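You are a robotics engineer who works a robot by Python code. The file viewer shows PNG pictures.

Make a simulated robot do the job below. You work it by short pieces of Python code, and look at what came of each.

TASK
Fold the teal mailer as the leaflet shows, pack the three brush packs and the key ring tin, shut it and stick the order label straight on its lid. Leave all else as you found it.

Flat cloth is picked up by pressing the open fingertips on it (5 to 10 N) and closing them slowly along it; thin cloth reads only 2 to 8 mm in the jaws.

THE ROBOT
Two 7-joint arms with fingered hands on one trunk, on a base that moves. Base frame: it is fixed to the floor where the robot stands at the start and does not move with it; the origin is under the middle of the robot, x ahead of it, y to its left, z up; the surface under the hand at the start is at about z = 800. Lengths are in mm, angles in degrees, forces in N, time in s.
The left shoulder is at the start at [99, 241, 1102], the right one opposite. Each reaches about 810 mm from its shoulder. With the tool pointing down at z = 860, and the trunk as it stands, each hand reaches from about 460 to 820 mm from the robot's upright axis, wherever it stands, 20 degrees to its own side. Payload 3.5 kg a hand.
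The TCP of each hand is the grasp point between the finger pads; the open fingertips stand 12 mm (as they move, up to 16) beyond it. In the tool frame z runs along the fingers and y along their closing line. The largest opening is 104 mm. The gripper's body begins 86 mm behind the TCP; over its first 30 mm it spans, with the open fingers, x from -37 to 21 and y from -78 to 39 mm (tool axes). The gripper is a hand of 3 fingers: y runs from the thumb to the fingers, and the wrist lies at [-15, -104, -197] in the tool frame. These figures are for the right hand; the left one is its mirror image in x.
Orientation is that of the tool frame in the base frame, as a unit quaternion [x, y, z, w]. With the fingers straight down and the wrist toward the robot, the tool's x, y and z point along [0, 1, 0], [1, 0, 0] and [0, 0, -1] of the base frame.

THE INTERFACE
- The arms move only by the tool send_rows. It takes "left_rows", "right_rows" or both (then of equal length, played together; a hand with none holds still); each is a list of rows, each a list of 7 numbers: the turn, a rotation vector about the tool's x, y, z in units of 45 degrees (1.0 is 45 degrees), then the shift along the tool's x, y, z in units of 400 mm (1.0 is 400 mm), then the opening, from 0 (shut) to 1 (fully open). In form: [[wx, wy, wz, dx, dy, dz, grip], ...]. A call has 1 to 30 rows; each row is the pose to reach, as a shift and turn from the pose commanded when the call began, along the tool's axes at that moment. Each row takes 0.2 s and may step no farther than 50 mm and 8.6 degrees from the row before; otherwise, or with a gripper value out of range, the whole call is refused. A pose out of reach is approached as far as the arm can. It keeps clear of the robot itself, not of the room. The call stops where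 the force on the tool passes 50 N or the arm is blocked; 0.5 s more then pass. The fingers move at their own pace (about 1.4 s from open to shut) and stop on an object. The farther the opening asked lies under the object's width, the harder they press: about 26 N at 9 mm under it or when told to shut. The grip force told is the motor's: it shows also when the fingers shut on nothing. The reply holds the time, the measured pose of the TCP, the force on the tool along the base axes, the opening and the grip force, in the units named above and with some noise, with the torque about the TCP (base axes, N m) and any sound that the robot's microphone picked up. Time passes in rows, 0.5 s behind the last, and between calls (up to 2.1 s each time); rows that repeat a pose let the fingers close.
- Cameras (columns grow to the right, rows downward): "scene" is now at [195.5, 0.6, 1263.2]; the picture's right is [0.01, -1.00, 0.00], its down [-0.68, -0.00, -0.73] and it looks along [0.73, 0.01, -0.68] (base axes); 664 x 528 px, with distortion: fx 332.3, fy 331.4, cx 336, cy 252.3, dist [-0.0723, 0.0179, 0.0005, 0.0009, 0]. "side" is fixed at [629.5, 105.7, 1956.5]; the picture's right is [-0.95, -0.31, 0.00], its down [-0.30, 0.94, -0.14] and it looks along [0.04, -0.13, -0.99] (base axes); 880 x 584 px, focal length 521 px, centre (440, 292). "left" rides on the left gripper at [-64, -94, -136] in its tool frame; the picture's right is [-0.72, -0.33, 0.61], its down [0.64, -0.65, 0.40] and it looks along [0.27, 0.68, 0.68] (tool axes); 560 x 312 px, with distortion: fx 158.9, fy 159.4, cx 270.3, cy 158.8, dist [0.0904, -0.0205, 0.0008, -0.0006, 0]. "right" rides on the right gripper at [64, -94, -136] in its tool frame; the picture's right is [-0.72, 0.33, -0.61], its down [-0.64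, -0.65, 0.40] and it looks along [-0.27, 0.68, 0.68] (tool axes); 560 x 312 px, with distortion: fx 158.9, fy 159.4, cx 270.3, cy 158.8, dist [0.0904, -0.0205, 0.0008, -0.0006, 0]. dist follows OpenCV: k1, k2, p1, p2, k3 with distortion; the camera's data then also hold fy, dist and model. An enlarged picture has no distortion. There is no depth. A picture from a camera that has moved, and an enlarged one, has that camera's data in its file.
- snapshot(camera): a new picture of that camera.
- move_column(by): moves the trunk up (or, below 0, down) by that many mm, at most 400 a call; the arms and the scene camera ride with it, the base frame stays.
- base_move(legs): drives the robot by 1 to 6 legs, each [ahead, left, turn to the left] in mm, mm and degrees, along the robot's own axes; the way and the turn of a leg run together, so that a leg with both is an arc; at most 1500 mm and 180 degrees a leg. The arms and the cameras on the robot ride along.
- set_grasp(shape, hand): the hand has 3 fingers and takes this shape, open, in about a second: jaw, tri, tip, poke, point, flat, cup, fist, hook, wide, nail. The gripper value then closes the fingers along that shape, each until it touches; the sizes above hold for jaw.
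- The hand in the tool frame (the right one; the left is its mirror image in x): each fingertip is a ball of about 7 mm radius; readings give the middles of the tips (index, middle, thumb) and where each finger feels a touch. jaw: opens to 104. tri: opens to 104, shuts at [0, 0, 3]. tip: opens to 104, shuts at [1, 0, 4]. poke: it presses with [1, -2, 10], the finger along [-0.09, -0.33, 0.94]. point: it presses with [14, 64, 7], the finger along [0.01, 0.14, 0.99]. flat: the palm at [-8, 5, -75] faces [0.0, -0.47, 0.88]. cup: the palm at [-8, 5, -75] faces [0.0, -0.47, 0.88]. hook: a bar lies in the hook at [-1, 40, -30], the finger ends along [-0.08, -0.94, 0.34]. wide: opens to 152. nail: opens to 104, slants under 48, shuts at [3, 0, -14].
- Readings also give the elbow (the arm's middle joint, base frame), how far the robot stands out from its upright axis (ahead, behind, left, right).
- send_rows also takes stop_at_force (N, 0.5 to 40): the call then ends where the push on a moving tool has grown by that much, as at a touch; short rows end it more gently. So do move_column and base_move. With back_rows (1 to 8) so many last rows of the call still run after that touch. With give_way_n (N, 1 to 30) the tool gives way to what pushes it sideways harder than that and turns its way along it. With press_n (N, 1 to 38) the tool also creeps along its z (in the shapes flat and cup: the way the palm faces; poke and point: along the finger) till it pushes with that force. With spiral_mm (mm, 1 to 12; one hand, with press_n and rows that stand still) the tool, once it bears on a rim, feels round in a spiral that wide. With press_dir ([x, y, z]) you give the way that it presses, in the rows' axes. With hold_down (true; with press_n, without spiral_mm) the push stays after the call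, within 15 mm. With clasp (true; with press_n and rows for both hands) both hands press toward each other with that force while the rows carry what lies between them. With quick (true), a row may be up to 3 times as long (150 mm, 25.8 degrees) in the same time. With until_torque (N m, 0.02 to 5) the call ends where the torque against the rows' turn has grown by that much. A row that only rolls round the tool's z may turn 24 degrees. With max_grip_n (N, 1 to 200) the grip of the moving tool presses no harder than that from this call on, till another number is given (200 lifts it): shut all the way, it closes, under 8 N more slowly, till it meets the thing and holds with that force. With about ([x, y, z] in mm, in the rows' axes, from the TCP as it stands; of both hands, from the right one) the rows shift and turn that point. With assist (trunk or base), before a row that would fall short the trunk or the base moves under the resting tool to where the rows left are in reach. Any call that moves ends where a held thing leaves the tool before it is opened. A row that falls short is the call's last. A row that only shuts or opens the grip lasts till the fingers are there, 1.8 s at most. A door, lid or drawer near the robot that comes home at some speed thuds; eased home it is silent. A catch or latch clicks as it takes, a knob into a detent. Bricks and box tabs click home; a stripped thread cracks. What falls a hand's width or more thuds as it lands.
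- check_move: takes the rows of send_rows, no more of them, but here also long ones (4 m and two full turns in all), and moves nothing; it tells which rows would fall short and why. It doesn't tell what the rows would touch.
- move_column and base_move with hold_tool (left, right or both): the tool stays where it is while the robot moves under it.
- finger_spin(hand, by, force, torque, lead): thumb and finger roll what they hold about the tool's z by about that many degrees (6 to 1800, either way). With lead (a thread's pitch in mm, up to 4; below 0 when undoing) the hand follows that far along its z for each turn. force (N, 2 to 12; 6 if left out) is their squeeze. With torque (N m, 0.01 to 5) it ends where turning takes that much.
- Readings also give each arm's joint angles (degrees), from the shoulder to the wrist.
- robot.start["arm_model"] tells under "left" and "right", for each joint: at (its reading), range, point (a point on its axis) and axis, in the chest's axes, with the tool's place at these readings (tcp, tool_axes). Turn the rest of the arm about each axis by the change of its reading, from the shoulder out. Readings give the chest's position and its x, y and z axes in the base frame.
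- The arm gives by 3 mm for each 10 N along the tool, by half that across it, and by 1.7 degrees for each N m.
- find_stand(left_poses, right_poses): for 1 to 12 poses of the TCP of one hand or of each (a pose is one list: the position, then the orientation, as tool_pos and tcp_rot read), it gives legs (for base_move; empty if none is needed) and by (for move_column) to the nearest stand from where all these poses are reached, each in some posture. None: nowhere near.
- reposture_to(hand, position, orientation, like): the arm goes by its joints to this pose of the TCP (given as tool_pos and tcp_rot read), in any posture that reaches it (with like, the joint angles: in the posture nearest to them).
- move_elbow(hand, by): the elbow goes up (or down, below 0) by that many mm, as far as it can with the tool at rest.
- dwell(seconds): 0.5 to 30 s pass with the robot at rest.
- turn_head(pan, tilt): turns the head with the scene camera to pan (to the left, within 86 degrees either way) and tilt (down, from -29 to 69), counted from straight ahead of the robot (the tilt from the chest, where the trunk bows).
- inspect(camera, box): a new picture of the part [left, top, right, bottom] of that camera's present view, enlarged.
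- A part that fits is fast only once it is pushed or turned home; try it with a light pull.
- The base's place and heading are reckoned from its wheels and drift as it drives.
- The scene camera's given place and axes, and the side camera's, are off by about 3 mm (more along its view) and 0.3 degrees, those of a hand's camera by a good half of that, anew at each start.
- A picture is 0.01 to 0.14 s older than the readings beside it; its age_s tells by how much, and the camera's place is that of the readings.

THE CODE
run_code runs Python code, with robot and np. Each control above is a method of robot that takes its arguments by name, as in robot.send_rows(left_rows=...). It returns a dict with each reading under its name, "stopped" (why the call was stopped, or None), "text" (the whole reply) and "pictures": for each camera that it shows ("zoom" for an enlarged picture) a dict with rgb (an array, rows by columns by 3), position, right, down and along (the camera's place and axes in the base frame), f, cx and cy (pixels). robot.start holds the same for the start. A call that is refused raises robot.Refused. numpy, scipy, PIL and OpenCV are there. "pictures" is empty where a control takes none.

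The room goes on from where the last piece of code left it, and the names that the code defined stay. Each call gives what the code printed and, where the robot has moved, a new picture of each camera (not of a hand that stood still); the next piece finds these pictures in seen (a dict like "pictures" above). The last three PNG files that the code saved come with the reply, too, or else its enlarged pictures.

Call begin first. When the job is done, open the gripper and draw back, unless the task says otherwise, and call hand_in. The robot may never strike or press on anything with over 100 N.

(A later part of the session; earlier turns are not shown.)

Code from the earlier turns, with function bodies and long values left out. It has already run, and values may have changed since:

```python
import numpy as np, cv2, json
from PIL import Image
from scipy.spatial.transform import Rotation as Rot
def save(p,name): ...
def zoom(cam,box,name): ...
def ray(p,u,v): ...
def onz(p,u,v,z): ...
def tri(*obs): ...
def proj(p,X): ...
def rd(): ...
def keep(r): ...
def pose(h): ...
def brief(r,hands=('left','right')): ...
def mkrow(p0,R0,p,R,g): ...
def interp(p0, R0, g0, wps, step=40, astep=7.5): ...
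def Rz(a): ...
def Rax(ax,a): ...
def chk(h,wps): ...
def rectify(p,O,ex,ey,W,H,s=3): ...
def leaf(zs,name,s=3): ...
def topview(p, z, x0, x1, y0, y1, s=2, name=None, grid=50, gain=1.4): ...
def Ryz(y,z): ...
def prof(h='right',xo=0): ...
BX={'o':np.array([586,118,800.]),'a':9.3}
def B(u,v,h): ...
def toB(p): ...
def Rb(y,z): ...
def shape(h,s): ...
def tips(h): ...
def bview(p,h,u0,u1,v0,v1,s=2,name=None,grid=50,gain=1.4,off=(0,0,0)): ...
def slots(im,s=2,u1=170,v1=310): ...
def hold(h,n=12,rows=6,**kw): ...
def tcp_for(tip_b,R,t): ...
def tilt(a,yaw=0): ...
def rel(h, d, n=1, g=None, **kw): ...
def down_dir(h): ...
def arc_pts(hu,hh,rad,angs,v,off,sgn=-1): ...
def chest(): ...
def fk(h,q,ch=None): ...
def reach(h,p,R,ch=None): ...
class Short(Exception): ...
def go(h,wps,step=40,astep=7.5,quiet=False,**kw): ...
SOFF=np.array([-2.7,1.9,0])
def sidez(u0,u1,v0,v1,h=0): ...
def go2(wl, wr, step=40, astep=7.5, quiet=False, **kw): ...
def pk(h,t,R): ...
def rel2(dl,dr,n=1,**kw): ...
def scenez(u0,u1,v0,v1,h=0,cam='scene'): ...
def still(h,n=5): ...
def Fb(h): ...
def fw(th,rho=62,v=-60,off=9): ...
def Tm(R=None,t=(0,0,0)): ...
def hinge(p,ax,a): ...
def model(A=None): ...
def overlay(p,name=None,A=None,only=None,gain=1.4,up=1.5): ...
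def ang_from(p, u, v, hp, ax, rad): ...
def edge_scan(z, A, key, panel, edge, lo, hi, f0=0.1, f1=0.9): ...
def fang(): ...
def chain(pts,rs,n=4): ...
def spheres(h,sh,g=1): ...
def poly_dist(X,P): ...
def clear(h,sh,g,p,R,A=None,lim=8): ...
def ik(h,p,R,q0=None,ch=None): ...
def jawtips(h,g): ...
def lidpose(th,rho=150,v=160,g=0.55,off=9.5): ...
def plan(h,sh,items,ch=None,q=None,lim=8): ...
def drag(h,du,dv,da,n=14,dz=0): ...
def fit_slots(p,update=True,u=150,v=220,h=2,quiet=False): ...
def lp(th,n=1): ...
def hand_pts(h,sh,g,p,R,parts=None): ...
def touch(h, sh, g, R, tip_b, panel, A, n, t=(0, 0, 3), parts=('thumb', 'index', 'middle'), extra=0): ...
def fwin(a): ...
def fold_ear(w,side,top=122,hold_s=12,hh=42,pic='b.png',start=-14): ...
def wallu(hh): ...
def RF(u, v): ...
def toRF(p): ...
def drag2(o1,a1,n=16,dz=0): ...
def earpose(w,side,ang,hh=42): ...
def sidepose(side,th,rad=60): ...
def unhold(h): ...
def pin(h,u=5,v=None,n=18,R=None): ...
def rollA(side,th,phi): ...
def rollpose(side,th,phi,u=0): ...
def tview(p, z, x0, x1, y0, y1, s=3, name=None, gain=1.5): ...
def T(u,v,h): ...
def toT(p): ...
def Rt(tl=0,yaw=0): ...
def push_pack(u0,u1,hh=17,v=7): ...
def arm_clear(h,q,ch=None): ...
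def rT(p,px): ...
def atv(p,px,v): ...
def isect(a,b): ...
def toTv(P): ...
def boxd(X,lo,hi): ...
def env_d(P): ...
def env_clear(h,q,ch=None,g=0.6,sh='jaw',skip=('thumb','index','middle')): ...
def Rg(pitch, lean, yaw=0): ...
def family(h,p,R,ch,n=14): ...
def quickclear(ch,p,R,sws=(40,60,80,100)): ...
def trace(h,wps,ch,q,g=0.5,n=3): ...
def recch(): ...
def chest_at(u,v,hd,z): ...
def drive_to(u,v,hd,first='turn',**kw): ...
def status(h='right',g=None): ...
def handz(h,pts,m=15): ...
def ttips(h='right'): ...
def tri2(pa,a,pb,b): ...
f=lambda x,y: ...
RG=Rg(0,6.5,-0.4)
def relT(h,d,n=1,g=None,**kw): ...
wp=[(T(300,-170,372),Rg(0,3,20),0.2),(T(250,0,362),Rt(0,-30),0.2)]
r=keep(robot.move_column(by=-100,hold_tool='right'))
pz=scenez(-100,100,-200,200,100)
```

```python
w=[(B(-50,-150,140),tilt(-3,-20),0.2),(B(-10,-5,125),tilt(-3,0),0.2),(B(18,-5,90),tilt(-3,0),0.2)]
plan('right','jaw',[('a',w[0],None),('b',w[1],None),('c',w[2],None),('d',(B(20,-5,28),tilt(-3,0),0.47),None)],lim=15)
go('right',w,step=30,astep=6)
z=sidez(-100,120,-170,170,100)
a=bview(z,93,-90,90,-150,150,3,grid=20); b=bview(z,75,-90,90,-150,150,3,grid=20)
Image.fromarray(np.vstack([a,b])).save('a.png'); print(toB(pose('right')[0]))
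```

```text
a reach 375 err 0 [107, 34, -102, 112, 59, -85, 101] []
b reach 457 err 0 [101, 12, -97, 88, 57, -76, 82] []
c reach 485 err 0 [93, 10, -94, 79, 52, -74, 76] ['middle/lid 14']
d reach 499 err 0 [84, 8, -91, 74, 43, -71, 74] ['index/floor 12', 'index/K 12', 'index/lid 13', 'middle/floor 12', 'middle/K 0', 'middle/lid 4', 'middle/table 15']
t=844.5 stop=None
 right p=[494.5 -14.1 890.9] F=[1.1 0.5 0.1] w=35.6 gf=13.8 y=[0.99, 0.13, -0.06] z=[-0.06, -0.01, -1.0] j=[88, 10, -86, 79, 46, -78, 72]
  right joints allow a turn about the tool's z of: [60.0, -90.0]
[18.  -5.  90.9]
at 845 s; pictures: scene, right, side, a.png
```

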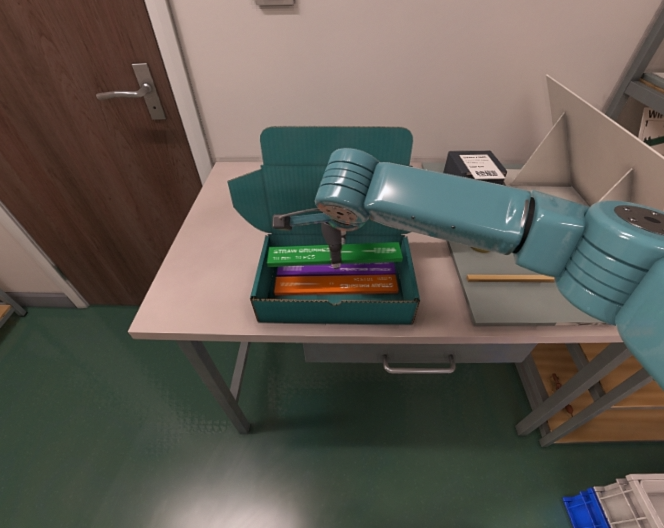

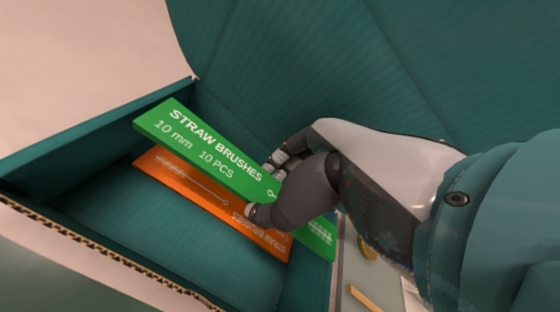

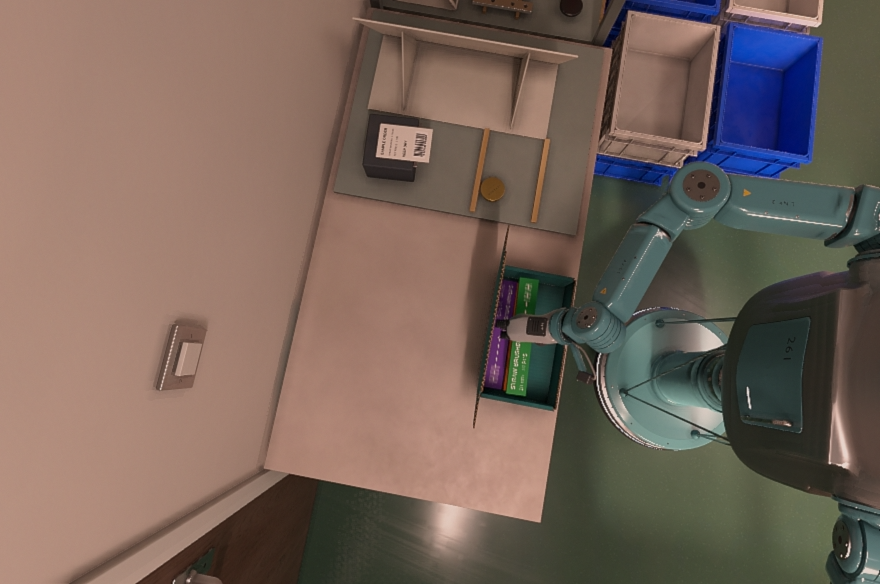

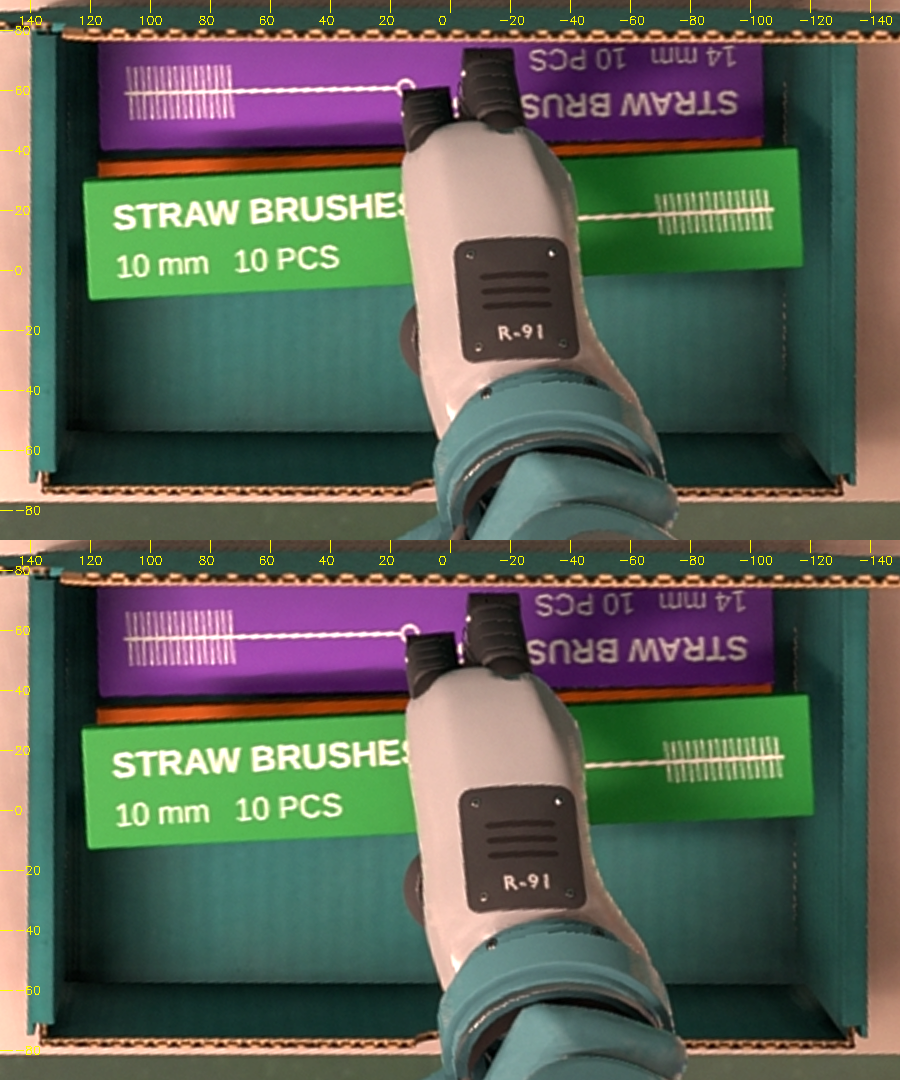

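```python
R_=tilt(-2,-2.5)
go('right',[(B(18,-7,75),R_,0.2,2),(B(18,-7,40),R_,0.2,4)],quiet=True,stop_at_force=5)
r=go('right',[(B(18,-7,22),R_,0.2,9)],stop_at_force=3); print(toB(pose('right')[0]))
z=sidez(-100,120,-170,170,100)
a=bview(z,31,-90,90,-150,150,3,'a.png',grid=20)
```

```text
t=849.1 stop=stopped in row 8 (right hand): the force on the tool changed by as much as was asked; the commanded pose now lies on the row's line, as far along as the tool got
 right p=[495.3 -16.  828.2] F=[ 0.  -0.3  0.6] w=36.2 gf=14.0 y=[1.0, 0.08, -0.03] z=[-0.03, -0.0, -1.0] j=[81, 8, -89, 75, 39, -74, 77]
  right joints allow a turn about the tool's z of: [60.0, -90.0] | stopped in row 8 (right hand): the force on the tool changed by as much as was asked; the commanded pose now lies on the row's line, as far along as the tool got
[18.6 -7.  28.2]
at 849 s; pictures: scene, right, side, a.png
```

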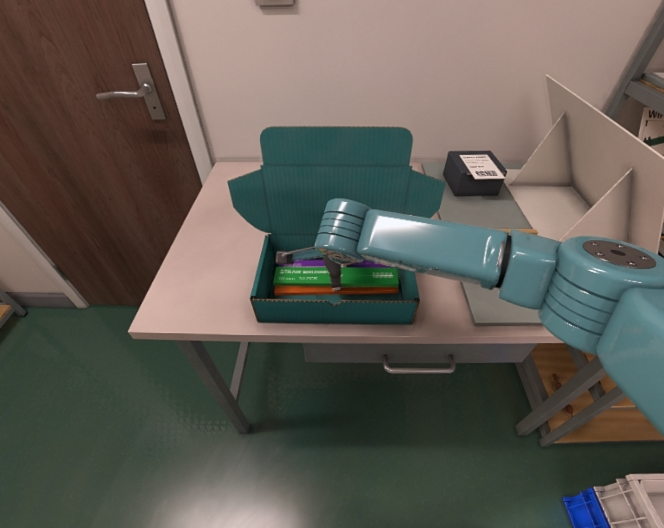

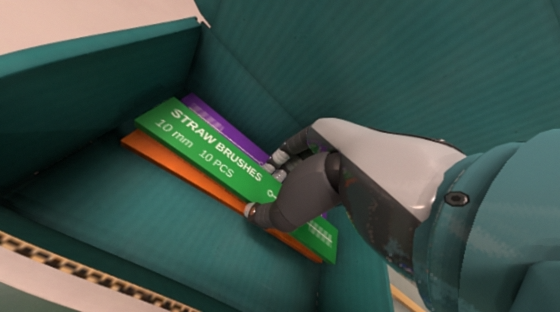

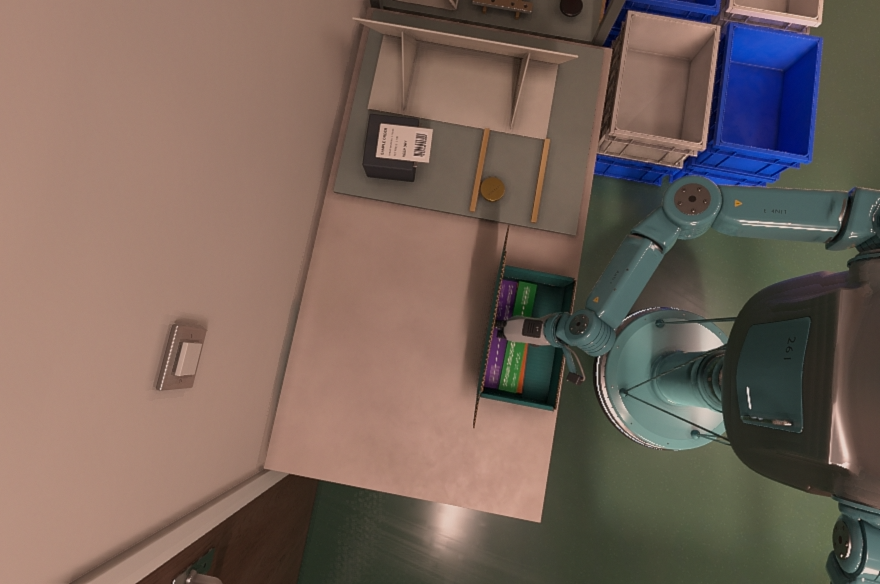

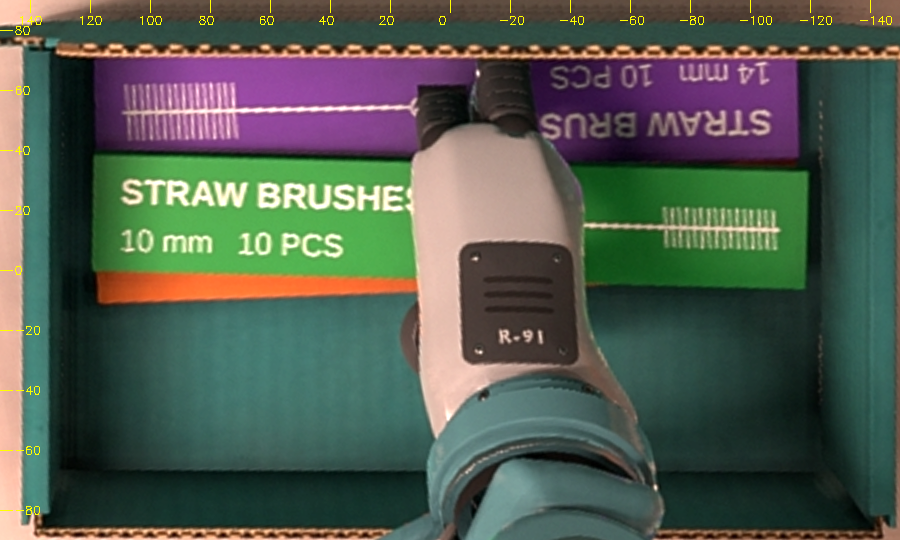

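```python
r=rel('right',[-1,0,0.5],5,g=0.45); brief(r,('right',))
r=rel('right',[-6,0,30],4); 
Rp_=tilt(5,0)
go('right',[(B(-22,-3,62),Rp_,0.0,8),(B(-25,-3,45),Rp_,0,3)],quiet=True)
r=go('right',[(B(-25,-3,30.5),Rp_,0,4)],quiet=True,stop_at_force=4); print(toB(pose('right')[0]),r['stopped'])
r=go('right',[(B(10,-3,30.5),Rp_,0,10)],stop_at_force=4.5); print(toB(pose('right')[0]),tips('right'))
r=rel('right',[-8,0,4],1); go('right',[(B(-20,-3,75),Rp_,0)],quiet=True)
z=sidez(-100,120,-170,170,100)
a=bview(z,31,-90,90,-150,150,3,'a.png',grid=20)
```

```text
t=851.0 stop=None
 right p=[493.5 -17.  827.1] F=[-0.5  0.  -0.6] w=45.8 gf=0.1 y=[1.0, 0.08, -0.03] z=[-0.03, -0.0, -1.0] j=[81, 8, -89, 75, 39, -74, 77]
  right joints allow a turn about the tool's z of: [60.0, -90.0]
[-24.5  -2.1  29.8] None
t=858.8 stop=None
 right p=[487.2 -13.5 831.9] F=[-0.9 -0.7  0.5] w=0.0 gf=13.7 y=[0.99, 0.12, 0.09] z=[0.09, 0.01, -1.0] j=[81, 11, -92, 83, 30, -74, 83]
  right joints allow a turn about the tool's z of: [70.0, -60.0]
[10.9 -3.5 31.9] [[ 14.6   0.2  28.5]
 [ 12.1 -14.2  29.6]
 [  6.1  -4.9  29.5]]
at 860 s; pictures: scene, right, side, a.png
```

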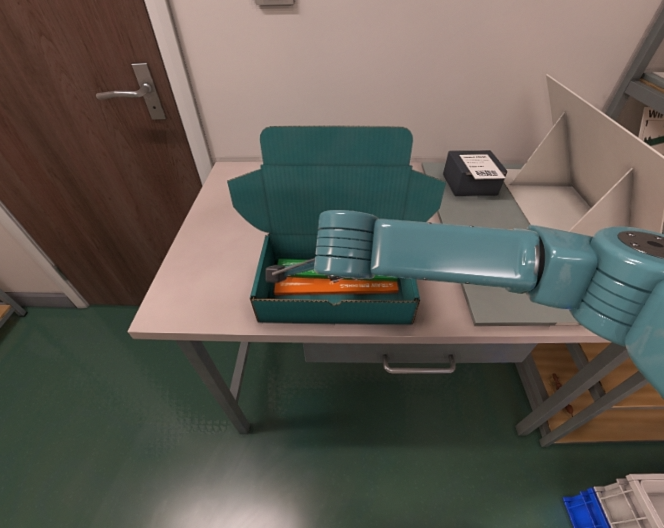

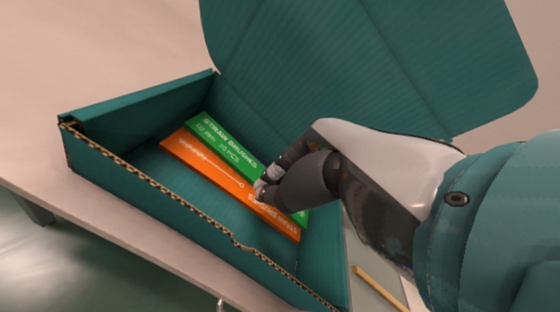

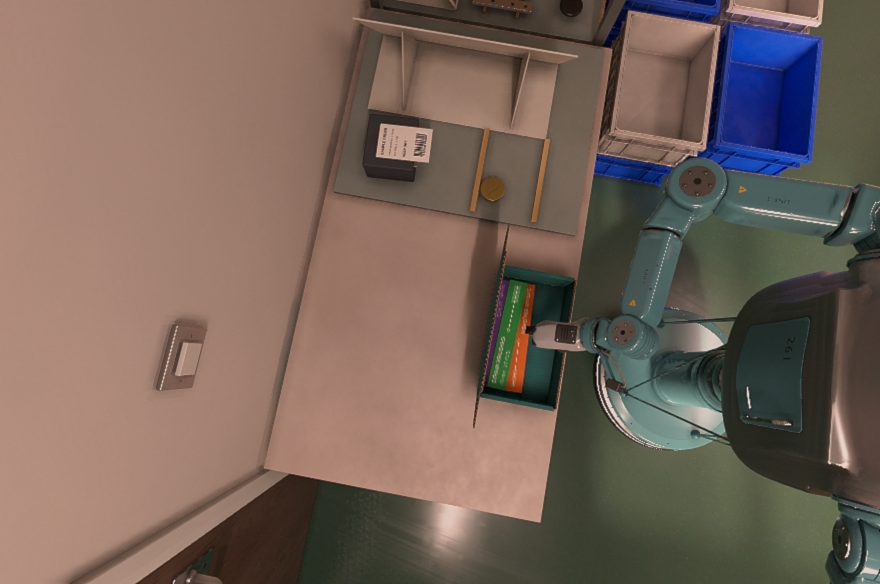

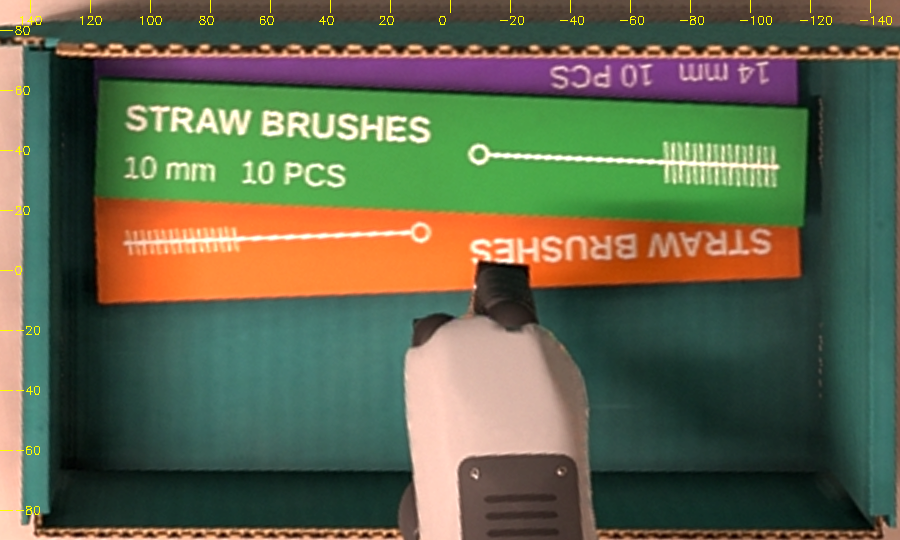

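```python
go('right',[(B(0,-14,45),Rp_,0,3),(B(3,-14,30.5),Rp_,0,3)],quiet=True,stop_at_force=4)
r=go('right',[(B(23.5,-14,30.5),Rp_,0,8)],stop_at_force=3.5); print(toB(pose('right')[0]),tips('right'))
r=rel('right',[-8,0,4],1); go('right',[(B(-20,-14,75),Rp_,0),(B(-40,-60,135),tilt(5,-5),0)],quiet=True)
z=sidez(-100,120,-170,170,100)
a=bview(z,31,-90,90,-150,150,3,'a.png',grid=20)
chS=chest_at(-470,170,0,1162)
for yaw in (-90,-75):
    print(yaw); trace('right',[(T(60,-30,130),Rt(0,-50)),(T(135,-33,80),Rt(0,yaw)),(T(135,-33,24),Rt(0,yaw))],chS,np.array(rd()['right_joint angles']),g=0.7,n=1)
for yaw in (-90,-75):
    print(yaw); trace('right',[(T(60,-30,130),Rt(0,-50)),(T(135,-33,80),Rt(0,yaw)),(T(135,-33,24),Rt(0,yaw))],chest(),np.array(rd()['right_joint angles']),g=0.7,n=1)
```

```text
t=864.9 stop=None
 right p=[499.9 -21.8 829.9] F=[0.4 0.1 0.6] w=0.0 gf=14.2 y=[0.99, 0.12, 0.09] z=[0.09, 0.01, -1.0] j=[80, 12, -90, 81, 30, -72, 80]
  right joints allow a turn about the tool's z of: [70.0, -50.0]
[ 22.4 -13.3  29.9] [[ 26.1  -9.7  26.5]
 [ 23.6 -24.   27.6]
 [ 17.6 -14.7  27.5]]
-90
[ 60. -30. 130.] d 388 e 0 [114, 31, -114, 108, 67, -93, 127] [-124. -204.  415.] [('middle/table', 108), ('index/table', 109), ('thumb/table', 110)]
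[135. -33.  80.] d 535 e 0 [104, 9, -118, 58, 83, -97, 138] [-87. -94. 366.] [('middle/table', 58), ('index/table', 59), ('thumb/table', 60)]
[135. -33.  24.] d 546 e 0 [95, 8, -114, 52, 75, -95, 137] [-89. -86. 321.] [('middle/table', 2), ('index/table', 3), ('thumb/table', 4)]
-75
[ 60. -30. 130.] d 388 e 0 [114, 31, -114, 108, 67, -93, 127] [-124. -204.  415.] [('middle/table', 108), ('index/table', 109), ('thumb/table', 110)]
[135. -33.  80.] d 508 e 0 [104, 15, -115, 70, 74, -93, 131] [ -92. -125.  369.] [('middle/table', 58), ('index/table', 59), ('thumb/table', 60)]
[135. -33.  24.] d 520 e 0 [95, 14, -111, 65, 66, -91, 131] [ -92. -119.  323.] [('middle/table', 2), ('index/table', 3), ('thumb/table', 4)]
-90
[ 60. -30. 130.] d 470 e 0 [102, 40, -100, 84, 56, -86, 98] [-238. -129.  366.] [('middle/table', 109), ('index/table', 109), ('thumb/table', 110)]
[135. -33.  80.] d 614 e 21 [91, 3, -90, 11, 52, -84, 102] [-188.   56.  317.] [('middle/table', 59), ('index/table', 61), ('thumb/table', 62)]
[135. -33.  24.] d 624 e 28 [86, 3, -93, 11, 54, -79, 106] [-193.   55.  290.] [('middle/table', 5), ('index/table', 7), ('thumb/table', 9)]
-75
[ 60. -30. 130.] d 470 e 0 [102, 40, -100, 84, 56, -86, 98] [-238. -129.  366.] [('middle/table', 109), ('index/table', 109), ('thumb/table', 110)]
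[135. -33.  80.] d 587 e 3 [91, 3, -92, 12, 53, -79, 90] [-188.   52.  317.] [('middle/table', 59), ('index/table', 59), ('thumb/table', 60)]
[135. -33.  24.] d 598 e 10 [86, 3, -95, 11, 54, -73, 94] [-193.   52.  288.] [('middle/table', 4), ('index/table', 5), ('thumb/table', 6)]
at 867 s; pictures: scene, right, side, a.png
```

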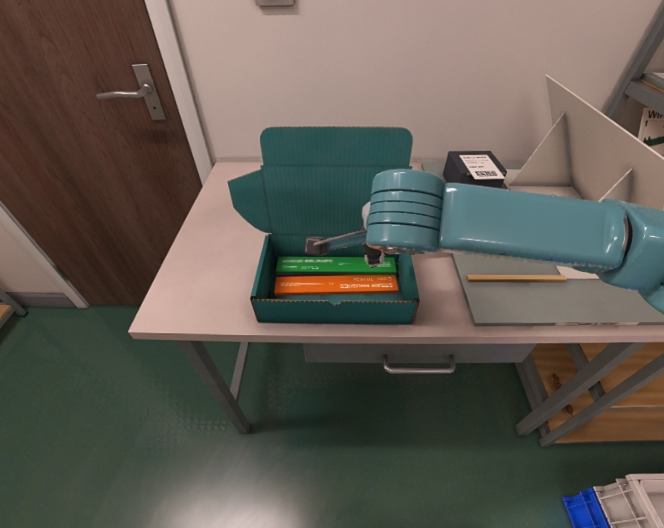

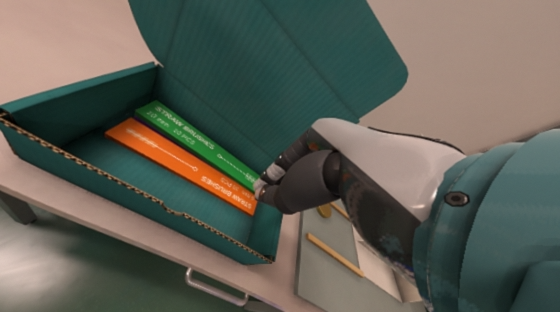

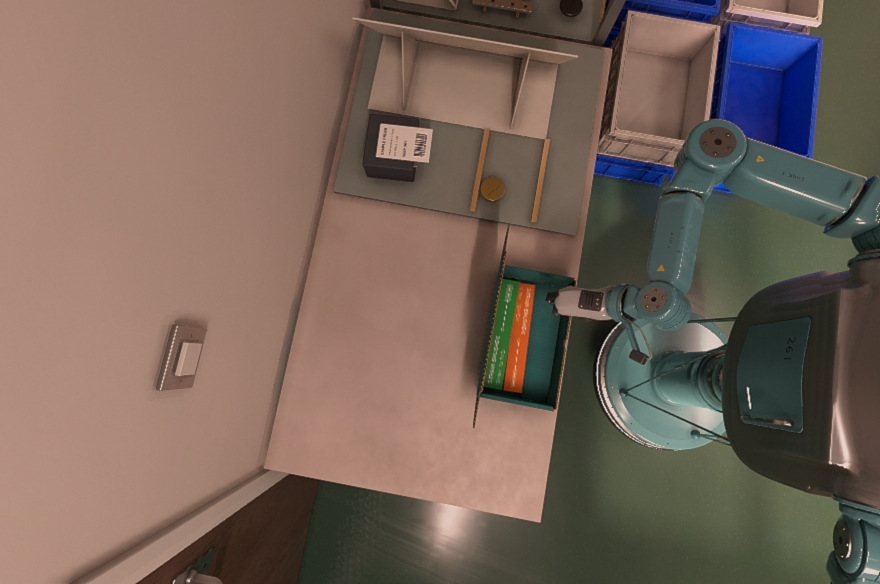

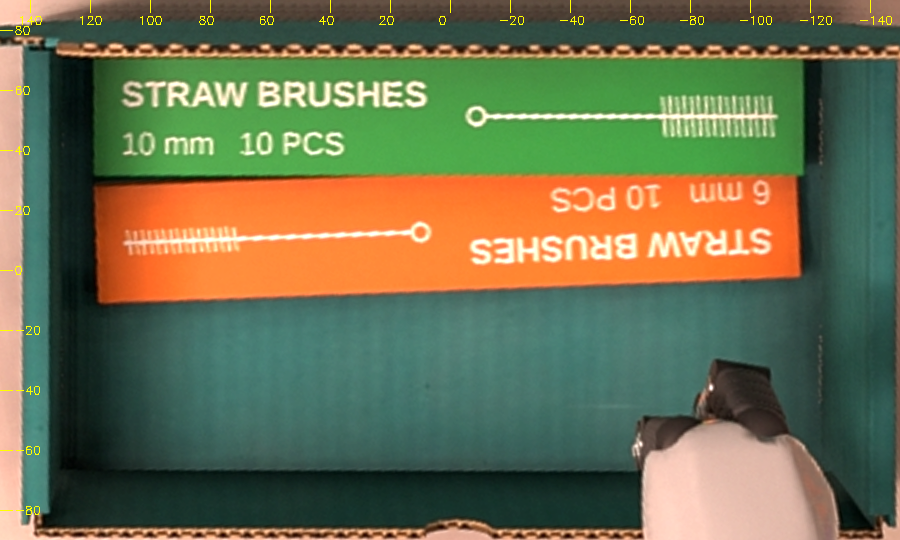

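```python
for bu,bv in ((-470,200),(-490,230),(-460,260)):
    chS=chest_at(bu,bv,0,1162); print(bu,bv)
    q=trace('right',[(T(40,20,140),Rt(0,-50)),(T(135,-33,80),Rt(0,-72)),(T(135,-33,24),Rt(0,-72))],chS,np.array(rd()['right_joint angles']),g=0.7,n=1)
    plan('right','jaw',[('a',(B(-50,-150,130),tilt(0,-65),0.5),None),('b',(B(0,-50,120),tilt(0,-68),0.5),None),('c',(B(4,-50,29),tilt(0,-68),0.62),None)],ch=chS,q=q,lim=25)
```

```text
-470 200
[ 40.  20. 140.] d 375 e 0 [118, 28, -116, 111, 71, -93, 133] [-121. -159.  434.] [('middle/table', 118), ('index/table', 119), ('thumb/table', 120)]
[135. -33.  80.] d 495 e 0 [104, 21, -113, 75, 70, -92, 128] [ -99. -125.  368.] [('middle/table', 58), ('index/table', 59), ('thumb/table', 60)]
[135. -33.  24.] d 507 e 0 [94, 20, -109, 70, 62, -90, 128] [ -99. -120.  323.] [('middle/table', 2), ('index/table', 3), ('thumb/table', 4)]
a reach 399 err 0 [124, -1, -120, 105, 97, -92, 162] []
b reach 510 err 0 [111, -17, -113, 69, 92, -102, 150] []
c reach 528 err 0 [93, -17, -110, 61, 73, -103, 149] ['thumb/floor 16', 'thumb/table 19', 'index/floor 15', 'index/table 18', 'middle/floor 14', 'middle/eKR 24', 'middle/IR 22', 'middle/table 18']
-490 230
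[ 40.  20. 140.] d 385 e 0 [116, 33, -114, 109, 67, -93, 126] [-150. -153.  421.] [('middle/table', 118), ('index/table', 119), ('thumb/table', 120)]
[135. -33.  80.] d 510 e 0 [102, 23, -111, 70, 66, -91, 122] [-122. -105.  359.] [('middle/table', 58), ('index/table', 59), ('thumb/table', 60)]
[135. -33.  24.] d 521 e 0 [93, 22, -106, 65, 59, -88, 122] [-122.  -97.  315.] [('middle/table', 2), ('index/table', 3), ('thumb/table', 4)]
a reach 395 err 0 [124, 5, -121, 106, 93, -92, 158] []
b reach 503 err 0 [113, -13, -116, 72, 92, -99, 148] []
c reach 522 err 0 [95, -13, -113, 64, 75, -100, 147] ['thumb/floor 16', 'thumb/table 19', 'index/floor 15', 'index/table 18', 'middle/floor 14', 'middle/eKR 24', 'middle/IR 22', 'middle/table 18']
-460 260
[ 40.  20. 140.] d 349 e 0 [117, 41, -115, 118, 65, -94, 127] [-141. -156.  421.] [('middle/table', 118), ('index/table', 119), ('thumb/table', 120)]
[135. -33.  80.] d 477 e 0 [103, 32, -112, 82, 65, -91, 125] [-109. -116.  366.] [('middle/table', 58), ('index/table', 59), ('thumb/table', 60)]
[135. -33.  24.] d 489 e 0 [94, 31, -108, 77, 58, -89, 126] [-108. -110.  322.] [('middle/table', 2), ('index/table', 3), ('thumb/table', 4)]
a reach 353 err 0 [126, 10, -122, 117, 92, -91, 164] []
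b reach 461 err 0 [118, -8, -119, 87, 96, -95, 155] []
c reach 481 err 0 [100, -7, -117, 80, 80, -98, 157] ['thumb/floor 16', 'thumb/table 19', 'index/floor 15', 'index/table 18', 'middle/floor 14', 'middle/eKR 24', 'middle/IR 22', 'middle/table 18']
at 867 s; pictures: none, as the robot has not moved
```

```python
chS=chest_at(-470,265,0,1162)
def box_clear(h,q,ch=None,g=0.6,sh='jaw',A=None,arm=True):
    p,Rm,pts,_=fk(h,q,ch); s,el,wr=pts[1],pts[3],pts[5]
    parts={'ua':(np.linspace(s,el,10),np.full(10,60.)),'fa':(np.linspace(el,wr,12),np.linspace(52,46,12))} if arm else {}
    for k,S in spheres(h,sh,g).items(): parts[k]=(p+S[:,:3]@Rm.T,S[:,3])
    M=model(A); out={}
    for k,(P,rr) in parts.items():
        X=Rz(-BX['a']).apply(P-BX['o'])
        for n in ('F','K','lid','T','wL','wR','SL','SR'): out[k+'/'+n]=float((poly_dist(X,M[n])-rr-1.5).min())
    return out
def top(o,n=3): return [(a,round(o[a])) for a in sorted(o,key=o.get)[:n]]
def Rp(yaw,pitch): return Rt(0,yaw)*Rot.from_rotvec([0,np.radians(pitch),0])
q=np.array([94,31,-108,77,58,-89,126.])
for yaw in (-60,-66,-72,-90,-105):
    for pitch in (0,8,14):
        R_=Rp(yaw,pitch); p=T(135,-33,22); q1,e=ik('right',p,R_,q,chS)
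        tp=np.array([toT(p+R_.apply(t)) for t in jawtips('right',0.64)])
        print(yaw,pitch,round(e),np.round(q1).astype(int).tolist(),top(box_clear('right',q1,chS),2),'umax %.0f'%(tp[:,0].max()+7.5),np.round(tp[:,2],1))
```

```text
-60 0 0 [90, 35, -102, 80, 50, -85, 115] [('wrist/wR', 9), ('fa/wR', 15)] umax 168 [18.3 18.  19.6]
-60 8 0 [86, 40, -97, 88, 42, -83, 120] [('cam/wR', 14), ('wrist/wR', 31)] umax 168 [19.2 16.5 19.7]
-60 14 0 [83, 44, -94, 92, 37, -80, 124] [('cam/wR', 12), ('wrist/wR', 48)] umax 168 [19.9 15.5 19.7]
-66 0 0 [92, 32, -104, 77, 53, -87, 119] [('wrist/wR', 0), ('fa/wR', 6)] umax 164 [18.3 18.  19.6]
-66 8 0 [87, 38, -99, 85, 45, -85, 125] [('wrist/wR', 20), ('cam/wR', 22)] umax 165 [19.2 16.5 19.7]
-66 14 0 [82, 42, -92, 90, 38, -85, 128] [('cam/wR', 16), ('wrist/wR', 36)] umax 165 [19.9 15.5 19.7]
-72 0 0 [92, 30, -106, 74, 57, -89, 123] [('wrist/wR', -7), ('fa/wR', -1)] umax 160 [18.3 18.  19.6]
-72 8 0 [89, 35, -101, 82, 48, -88, 130] [('wrist/wR', 9), ('fa/wR', 15)] umax 161 [19.2 16.5 19.7]
-72 14 0 [83, 39, -94, 88, 40, -88, 133] [('cam/wR', 22), ('wrist/wR', 24)] umax 161 [19.9 15.5 19.7]
-90 0 0 [94, 22, -110, 61, 68, -92, 133] [('wrist/wR', -10), ('fa/wR', -5)] umax 149 [18.3 18.  19.6]
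-90 8 0 [92, 28, -105, 71, 59, -93, 142] [('wrist/wR', -18), ('fa/wR', -12)] umax 149 [19.2 16.5 19.7]
-90 14 0 [87, 31, -98, 78, 49, -95, 147] [('wrist/wR', -12), ('fa/wR', -6)] umax 149 [19.9 15.5 19.7]
-105 0 0 [93, 16, -113, 46, 77, -96, 138] [('wrist/wR', 8), ('fa/wR', 8)] umax 153 [18.3 18.  19.6]
-105 8 0 [92, 21, -108, 59, 68, -96, 149] [('wrist/wR', -17), ('fa/wR', -11)] umax 153 [19.2 16.5 19.7]
-105 14 0 [89, 25, -102, 67, 59, -98, 156] [('wrist/wR', -31), ('fa/wR', -26)] umax 153 [19.9 15.5 19.7]
at 867 s; pictures: none, as the robot has not moved
```

```python
go('right',[(T(-50,0,140),Rt(5,-45),0.66)],quiet=True); status()
drive_to(-470,265,0)
RT_=Rp(-64,9)
def walk(h,wps,g,A=None,n=3,ch=None,q=None,sh='jaw'):
    p0,R0=pose(h) if ch is None else wps[0][:2]; q=np.array(rd()[h+'_joint angles']) if q is None else q; worst=1e9
    for w_ in wps:
        for t in np.linspace(0,1,n+1)[1:]:
            p=p0+(w_[0]-p0)*t; R_=Rot.from_rotvec((w_[1]*R0.inv()).as_rotvec()*t)*R0
            q,e=ik(h,p,R_,q,ch); o=box_clear(h,q,ch,g,sh,A); o2=env_clear(h,q,ch,g,sh)[0] if h=='right' else {}
            o.update(o2); worst=min(worst,min(o.values()))
            print(np.round(toT(p)),'d%.0f e%.0f'%(reach(h,p,R_,ch),e),np.round(q).astype(int).tolist(),top(o))
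        p0,R0=w_[:2]
    return worst
wp=[(T(60,-55,130),RT_,0.66),(T(135,-45,85),RT_,0.66)]
if walk('right',wp,0.66)>10:
    go('right',wp,step=25,quiet=True); status()
    hz2=handz('right',[T(u,v,25) for u in (90,200) for v in (-90,20)],m=4); save(hz2,'a.png')
    tview(hz2,25,85,205,-95,25,5,'b.png')
```

```text
TCP [-52.    0.5 140.3] el [-278. -171.  313.] j [86, 50, -80, 119, 42, -108, 105] F [0.5 0.1 1. ] [('thumb/table', 116), ('middle/table', 121), ('index/table', 121), ('middle/board', 192)]
base [-470.  265.    0.] -0.1 None R [ 41. -22. 141.] L [-185.  729.  271.]
[ 47. -33. 137.] d351 e0 [112, 50, -112, 118, 55, -94, 122] [('cam/wR', 87), ('cam/T', 89), ('cam/lid', 96)]
[ 54. -44. 134.] d360 e0 [112, 51, -112, 115, 56, -93, 126] [('cam/wR', 84), ('cam/T', 94), ('cam/lid', 101)]
[ 60. -55. 130.] d369 e0 [110, 52, -110, 113, 56, -92, 130] [('cam/wR', 86), ('cam/T', 103), ('cam/lid', 111)]
[ 85. -52. 115.] d395 e0 [106, 49, -107, 106, 55, -90, 128] [('cam/wR', 64), ('cam/T', 92), ('cam/lid', 95)]
[110. -48. 100.] d422 e0 [101, 45, -105, 99, 53, -88, 125] [('cam/wR', 47), ('wrist/wR', 85), ('cam/lid', 85)]
[135. -45.  85.] d449 e0 [97, 42, -102, 91, 51, -86, 122] [('cam/wR', 41), ('wrist/wR', 67), ('fa/wR', 73)]
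TCP [134.3 -48.2  85.9] el [-161. -158.  289.] j [82, 42, -79, 90, 39, -96, 113] F [ 0.1 -0.3  1.1] [('middle/table', 64), ('index/table', 67), ('thumb/table', 67), ('fa/board', 117)]
at 872 s; pictures: scene, right, left, side, a.png, b.png
```

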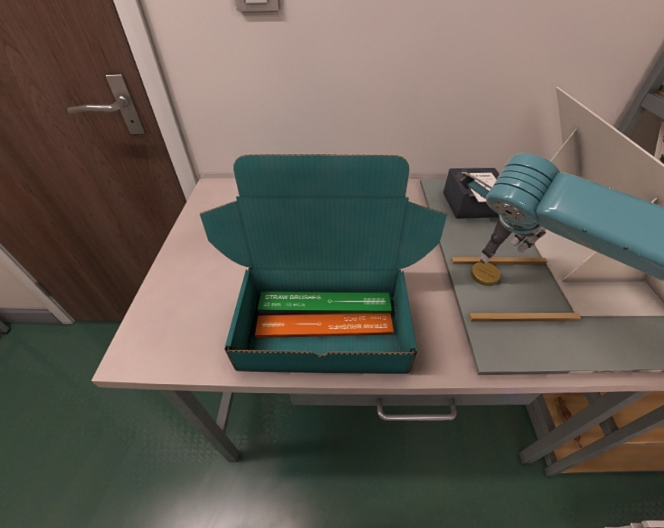

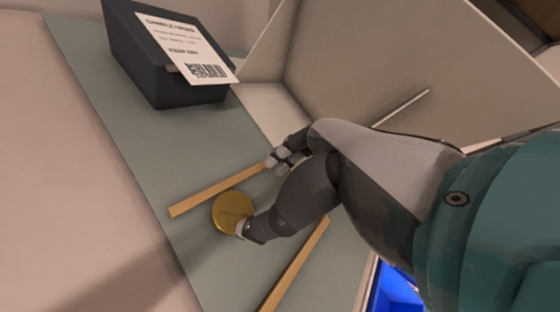

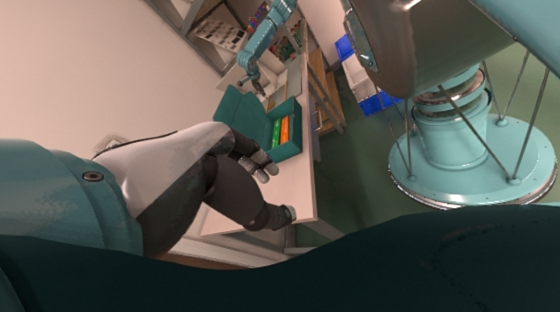

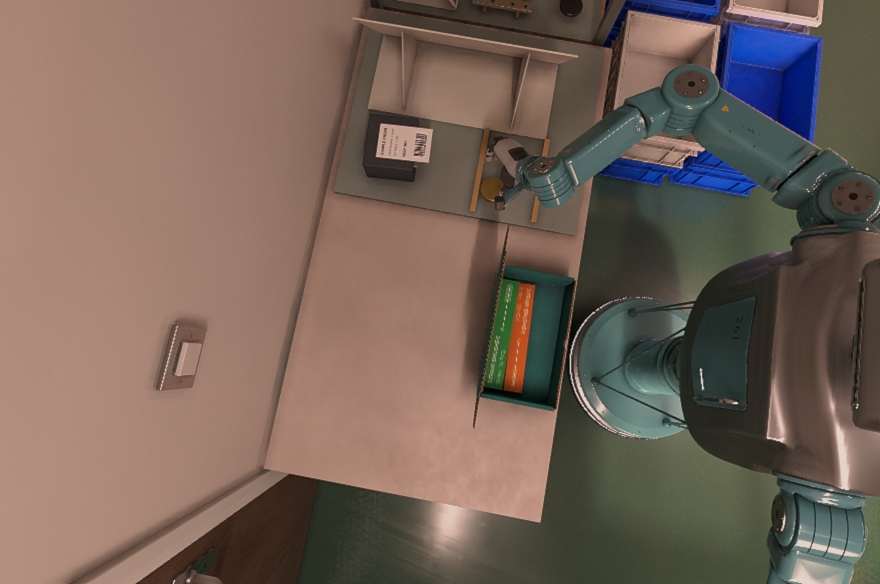

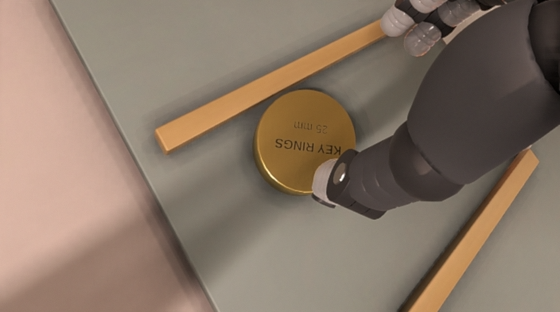

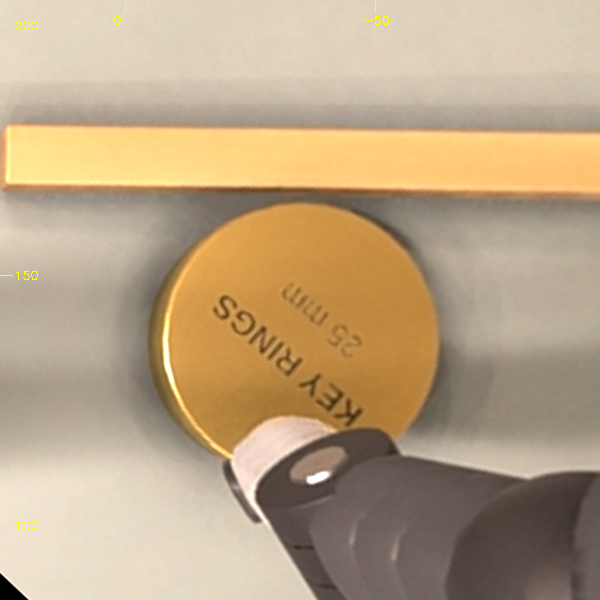

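```python
go('right',[(T(136,-36,55),RT_,0.63,3)],quiet=True)
p_=toT(pose('right')[0]); r=relT('right',[136-p_[0],-36-p_[1],40-p_[2]],3); print(ttips())
p_=toT(pose('right')[0]); r=relT('right',[136-p_[0],-36-p_[1],23-p_[2]],8,stop_at_force=3); status(); print(ttips(),r['stopped'])
hz2=handz('right',[T(u,v,25) for u in (90,200) for v in (-90,20)],m=4); save(hz2,'a.png')
```

```text
[[160.5 -68.5  36.6]
 [145.4 -76.1  34.9]
 [120.3   0.5  37.3]]
TCP [136.2 -36.8  26.5] el [-161. -144.  260.] j [76, 38, -80, 86, 34, -90, 116] F [-0.  -0.1  2.5] [('middle/table', 3), ('index/table', 6), ('thumb/table', 7), ('palm/table', 88)]
[[159.2 -69.9  23.3]
 [143.1 -76.2  20.2]
 [118.8  -0.9  23.9]] stopped in row 8 (right hand): the force on the tool changed by as much as was asked; the commanded pose now lies on the row's line, as far along as the tool got
at 876 s; pictures: scene, right, side, a.png
```

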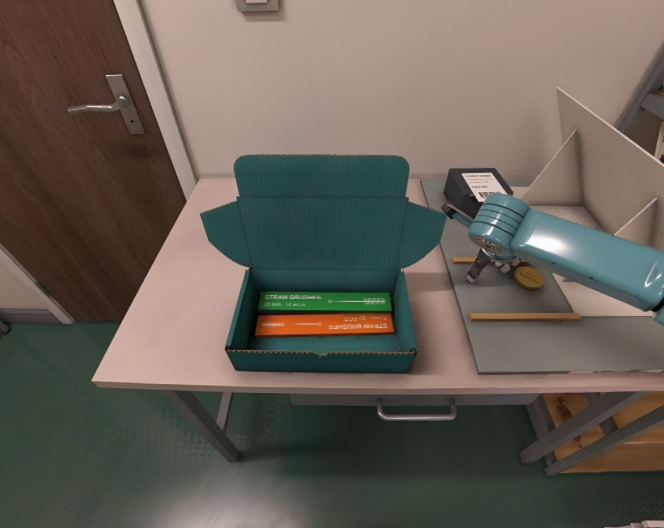

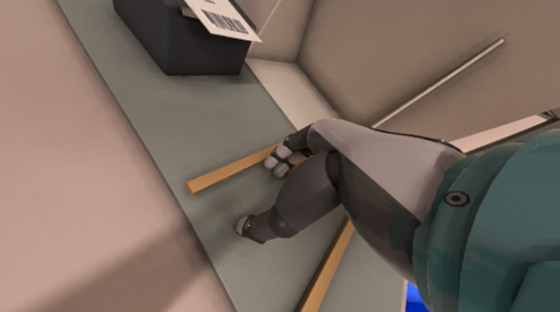

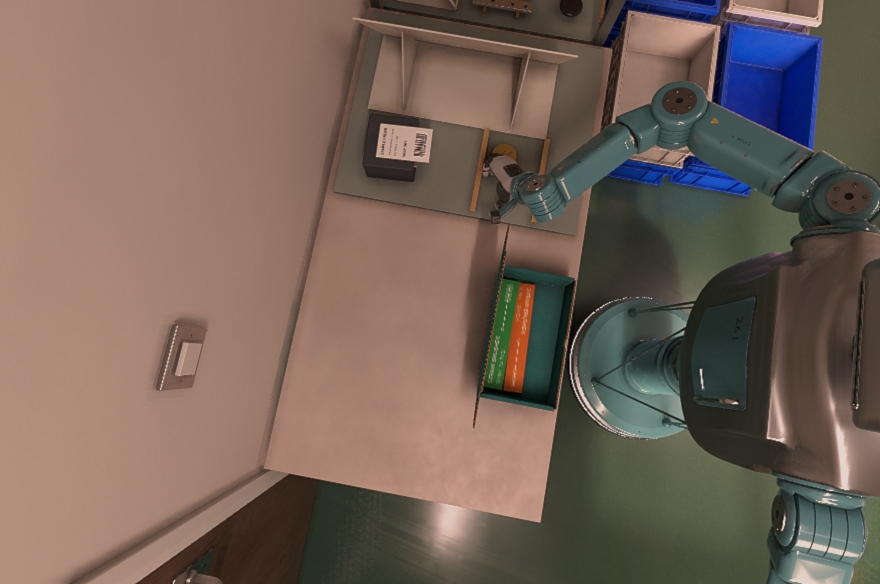

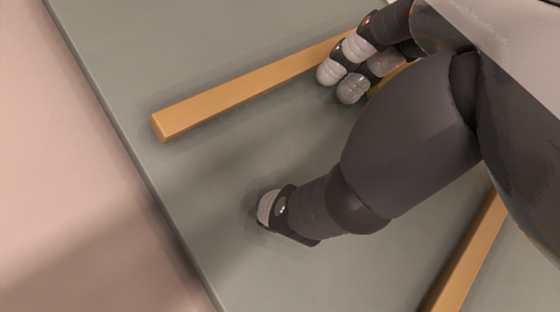

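```python
print(rd()['text'][-900:])
r=relT('right',[0,0,60],5); go('right',[(T(70,-20,135),RT_,0.63)],quiet=True,step=25)
z=robot.inspect(camera='side',box=[450,110,570,235])['pictures']['zoom']; z=dict(z); z['position']=np.array(z['position'])-SOFF
hz3=handz('right',[T(u,v,25) for u in (30,200) for v in (-180,20)],m=4); save(hz3,'b.png')
a=tview(z,25,10,210,-200,40,3); b=tview(hz3,25,10,210,-200,40,3); Image.fromarray(np.hstack([a,b])).save('a.png')
```

```text
[0.956, 0.284, 0.075, -0.025]
right_wrist_force: [0.0, -0.1, 2.5]
right_ft_torque: [-0.11, 0.02, 0.02]
right_gripper_width: 65.2
right_grasp_force: 0.0
right_shape: jaw
right_fingertips: [[5.7, 39.9, 3.9], [-11.8, 38.5, 4.3], [-0.4, -39.8, 2.8]]
right_touch: [-, [-15.2, 38.9, 11.0], -]
right_joint angles: [75.5, 38.5, -79.8, 85.7, 34.5, -90.2, 115.6]
right_elbow: [356.8, -462.4, 1056.4]
right joints allow a turn about the tool's z of: [70.0, -80.0]
trunk travel left (down, up): [-255.0, 499.0]
robot x, y, heading: [1.1, -95.8, 7.1]
stands out: [646.0, 240.0, 654.0, 476.0]
chest position: [57.5, -90.8, 1161.7]
chest axes: [[0.9788, 0.1202, -0.166], [-0.1219, 0.9925, -0.0001], [0.1647, 0.0204, 0.9861]]
head pan, tilt: [-0.1, 45.0]
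stopped in row 8 (right hand): the force on the tool changed by as much as was asked; the commanded pose now lies on the row's line, as far along as the tool got
at 879 s; pictures: scene, right, side, b.png, a.png
```

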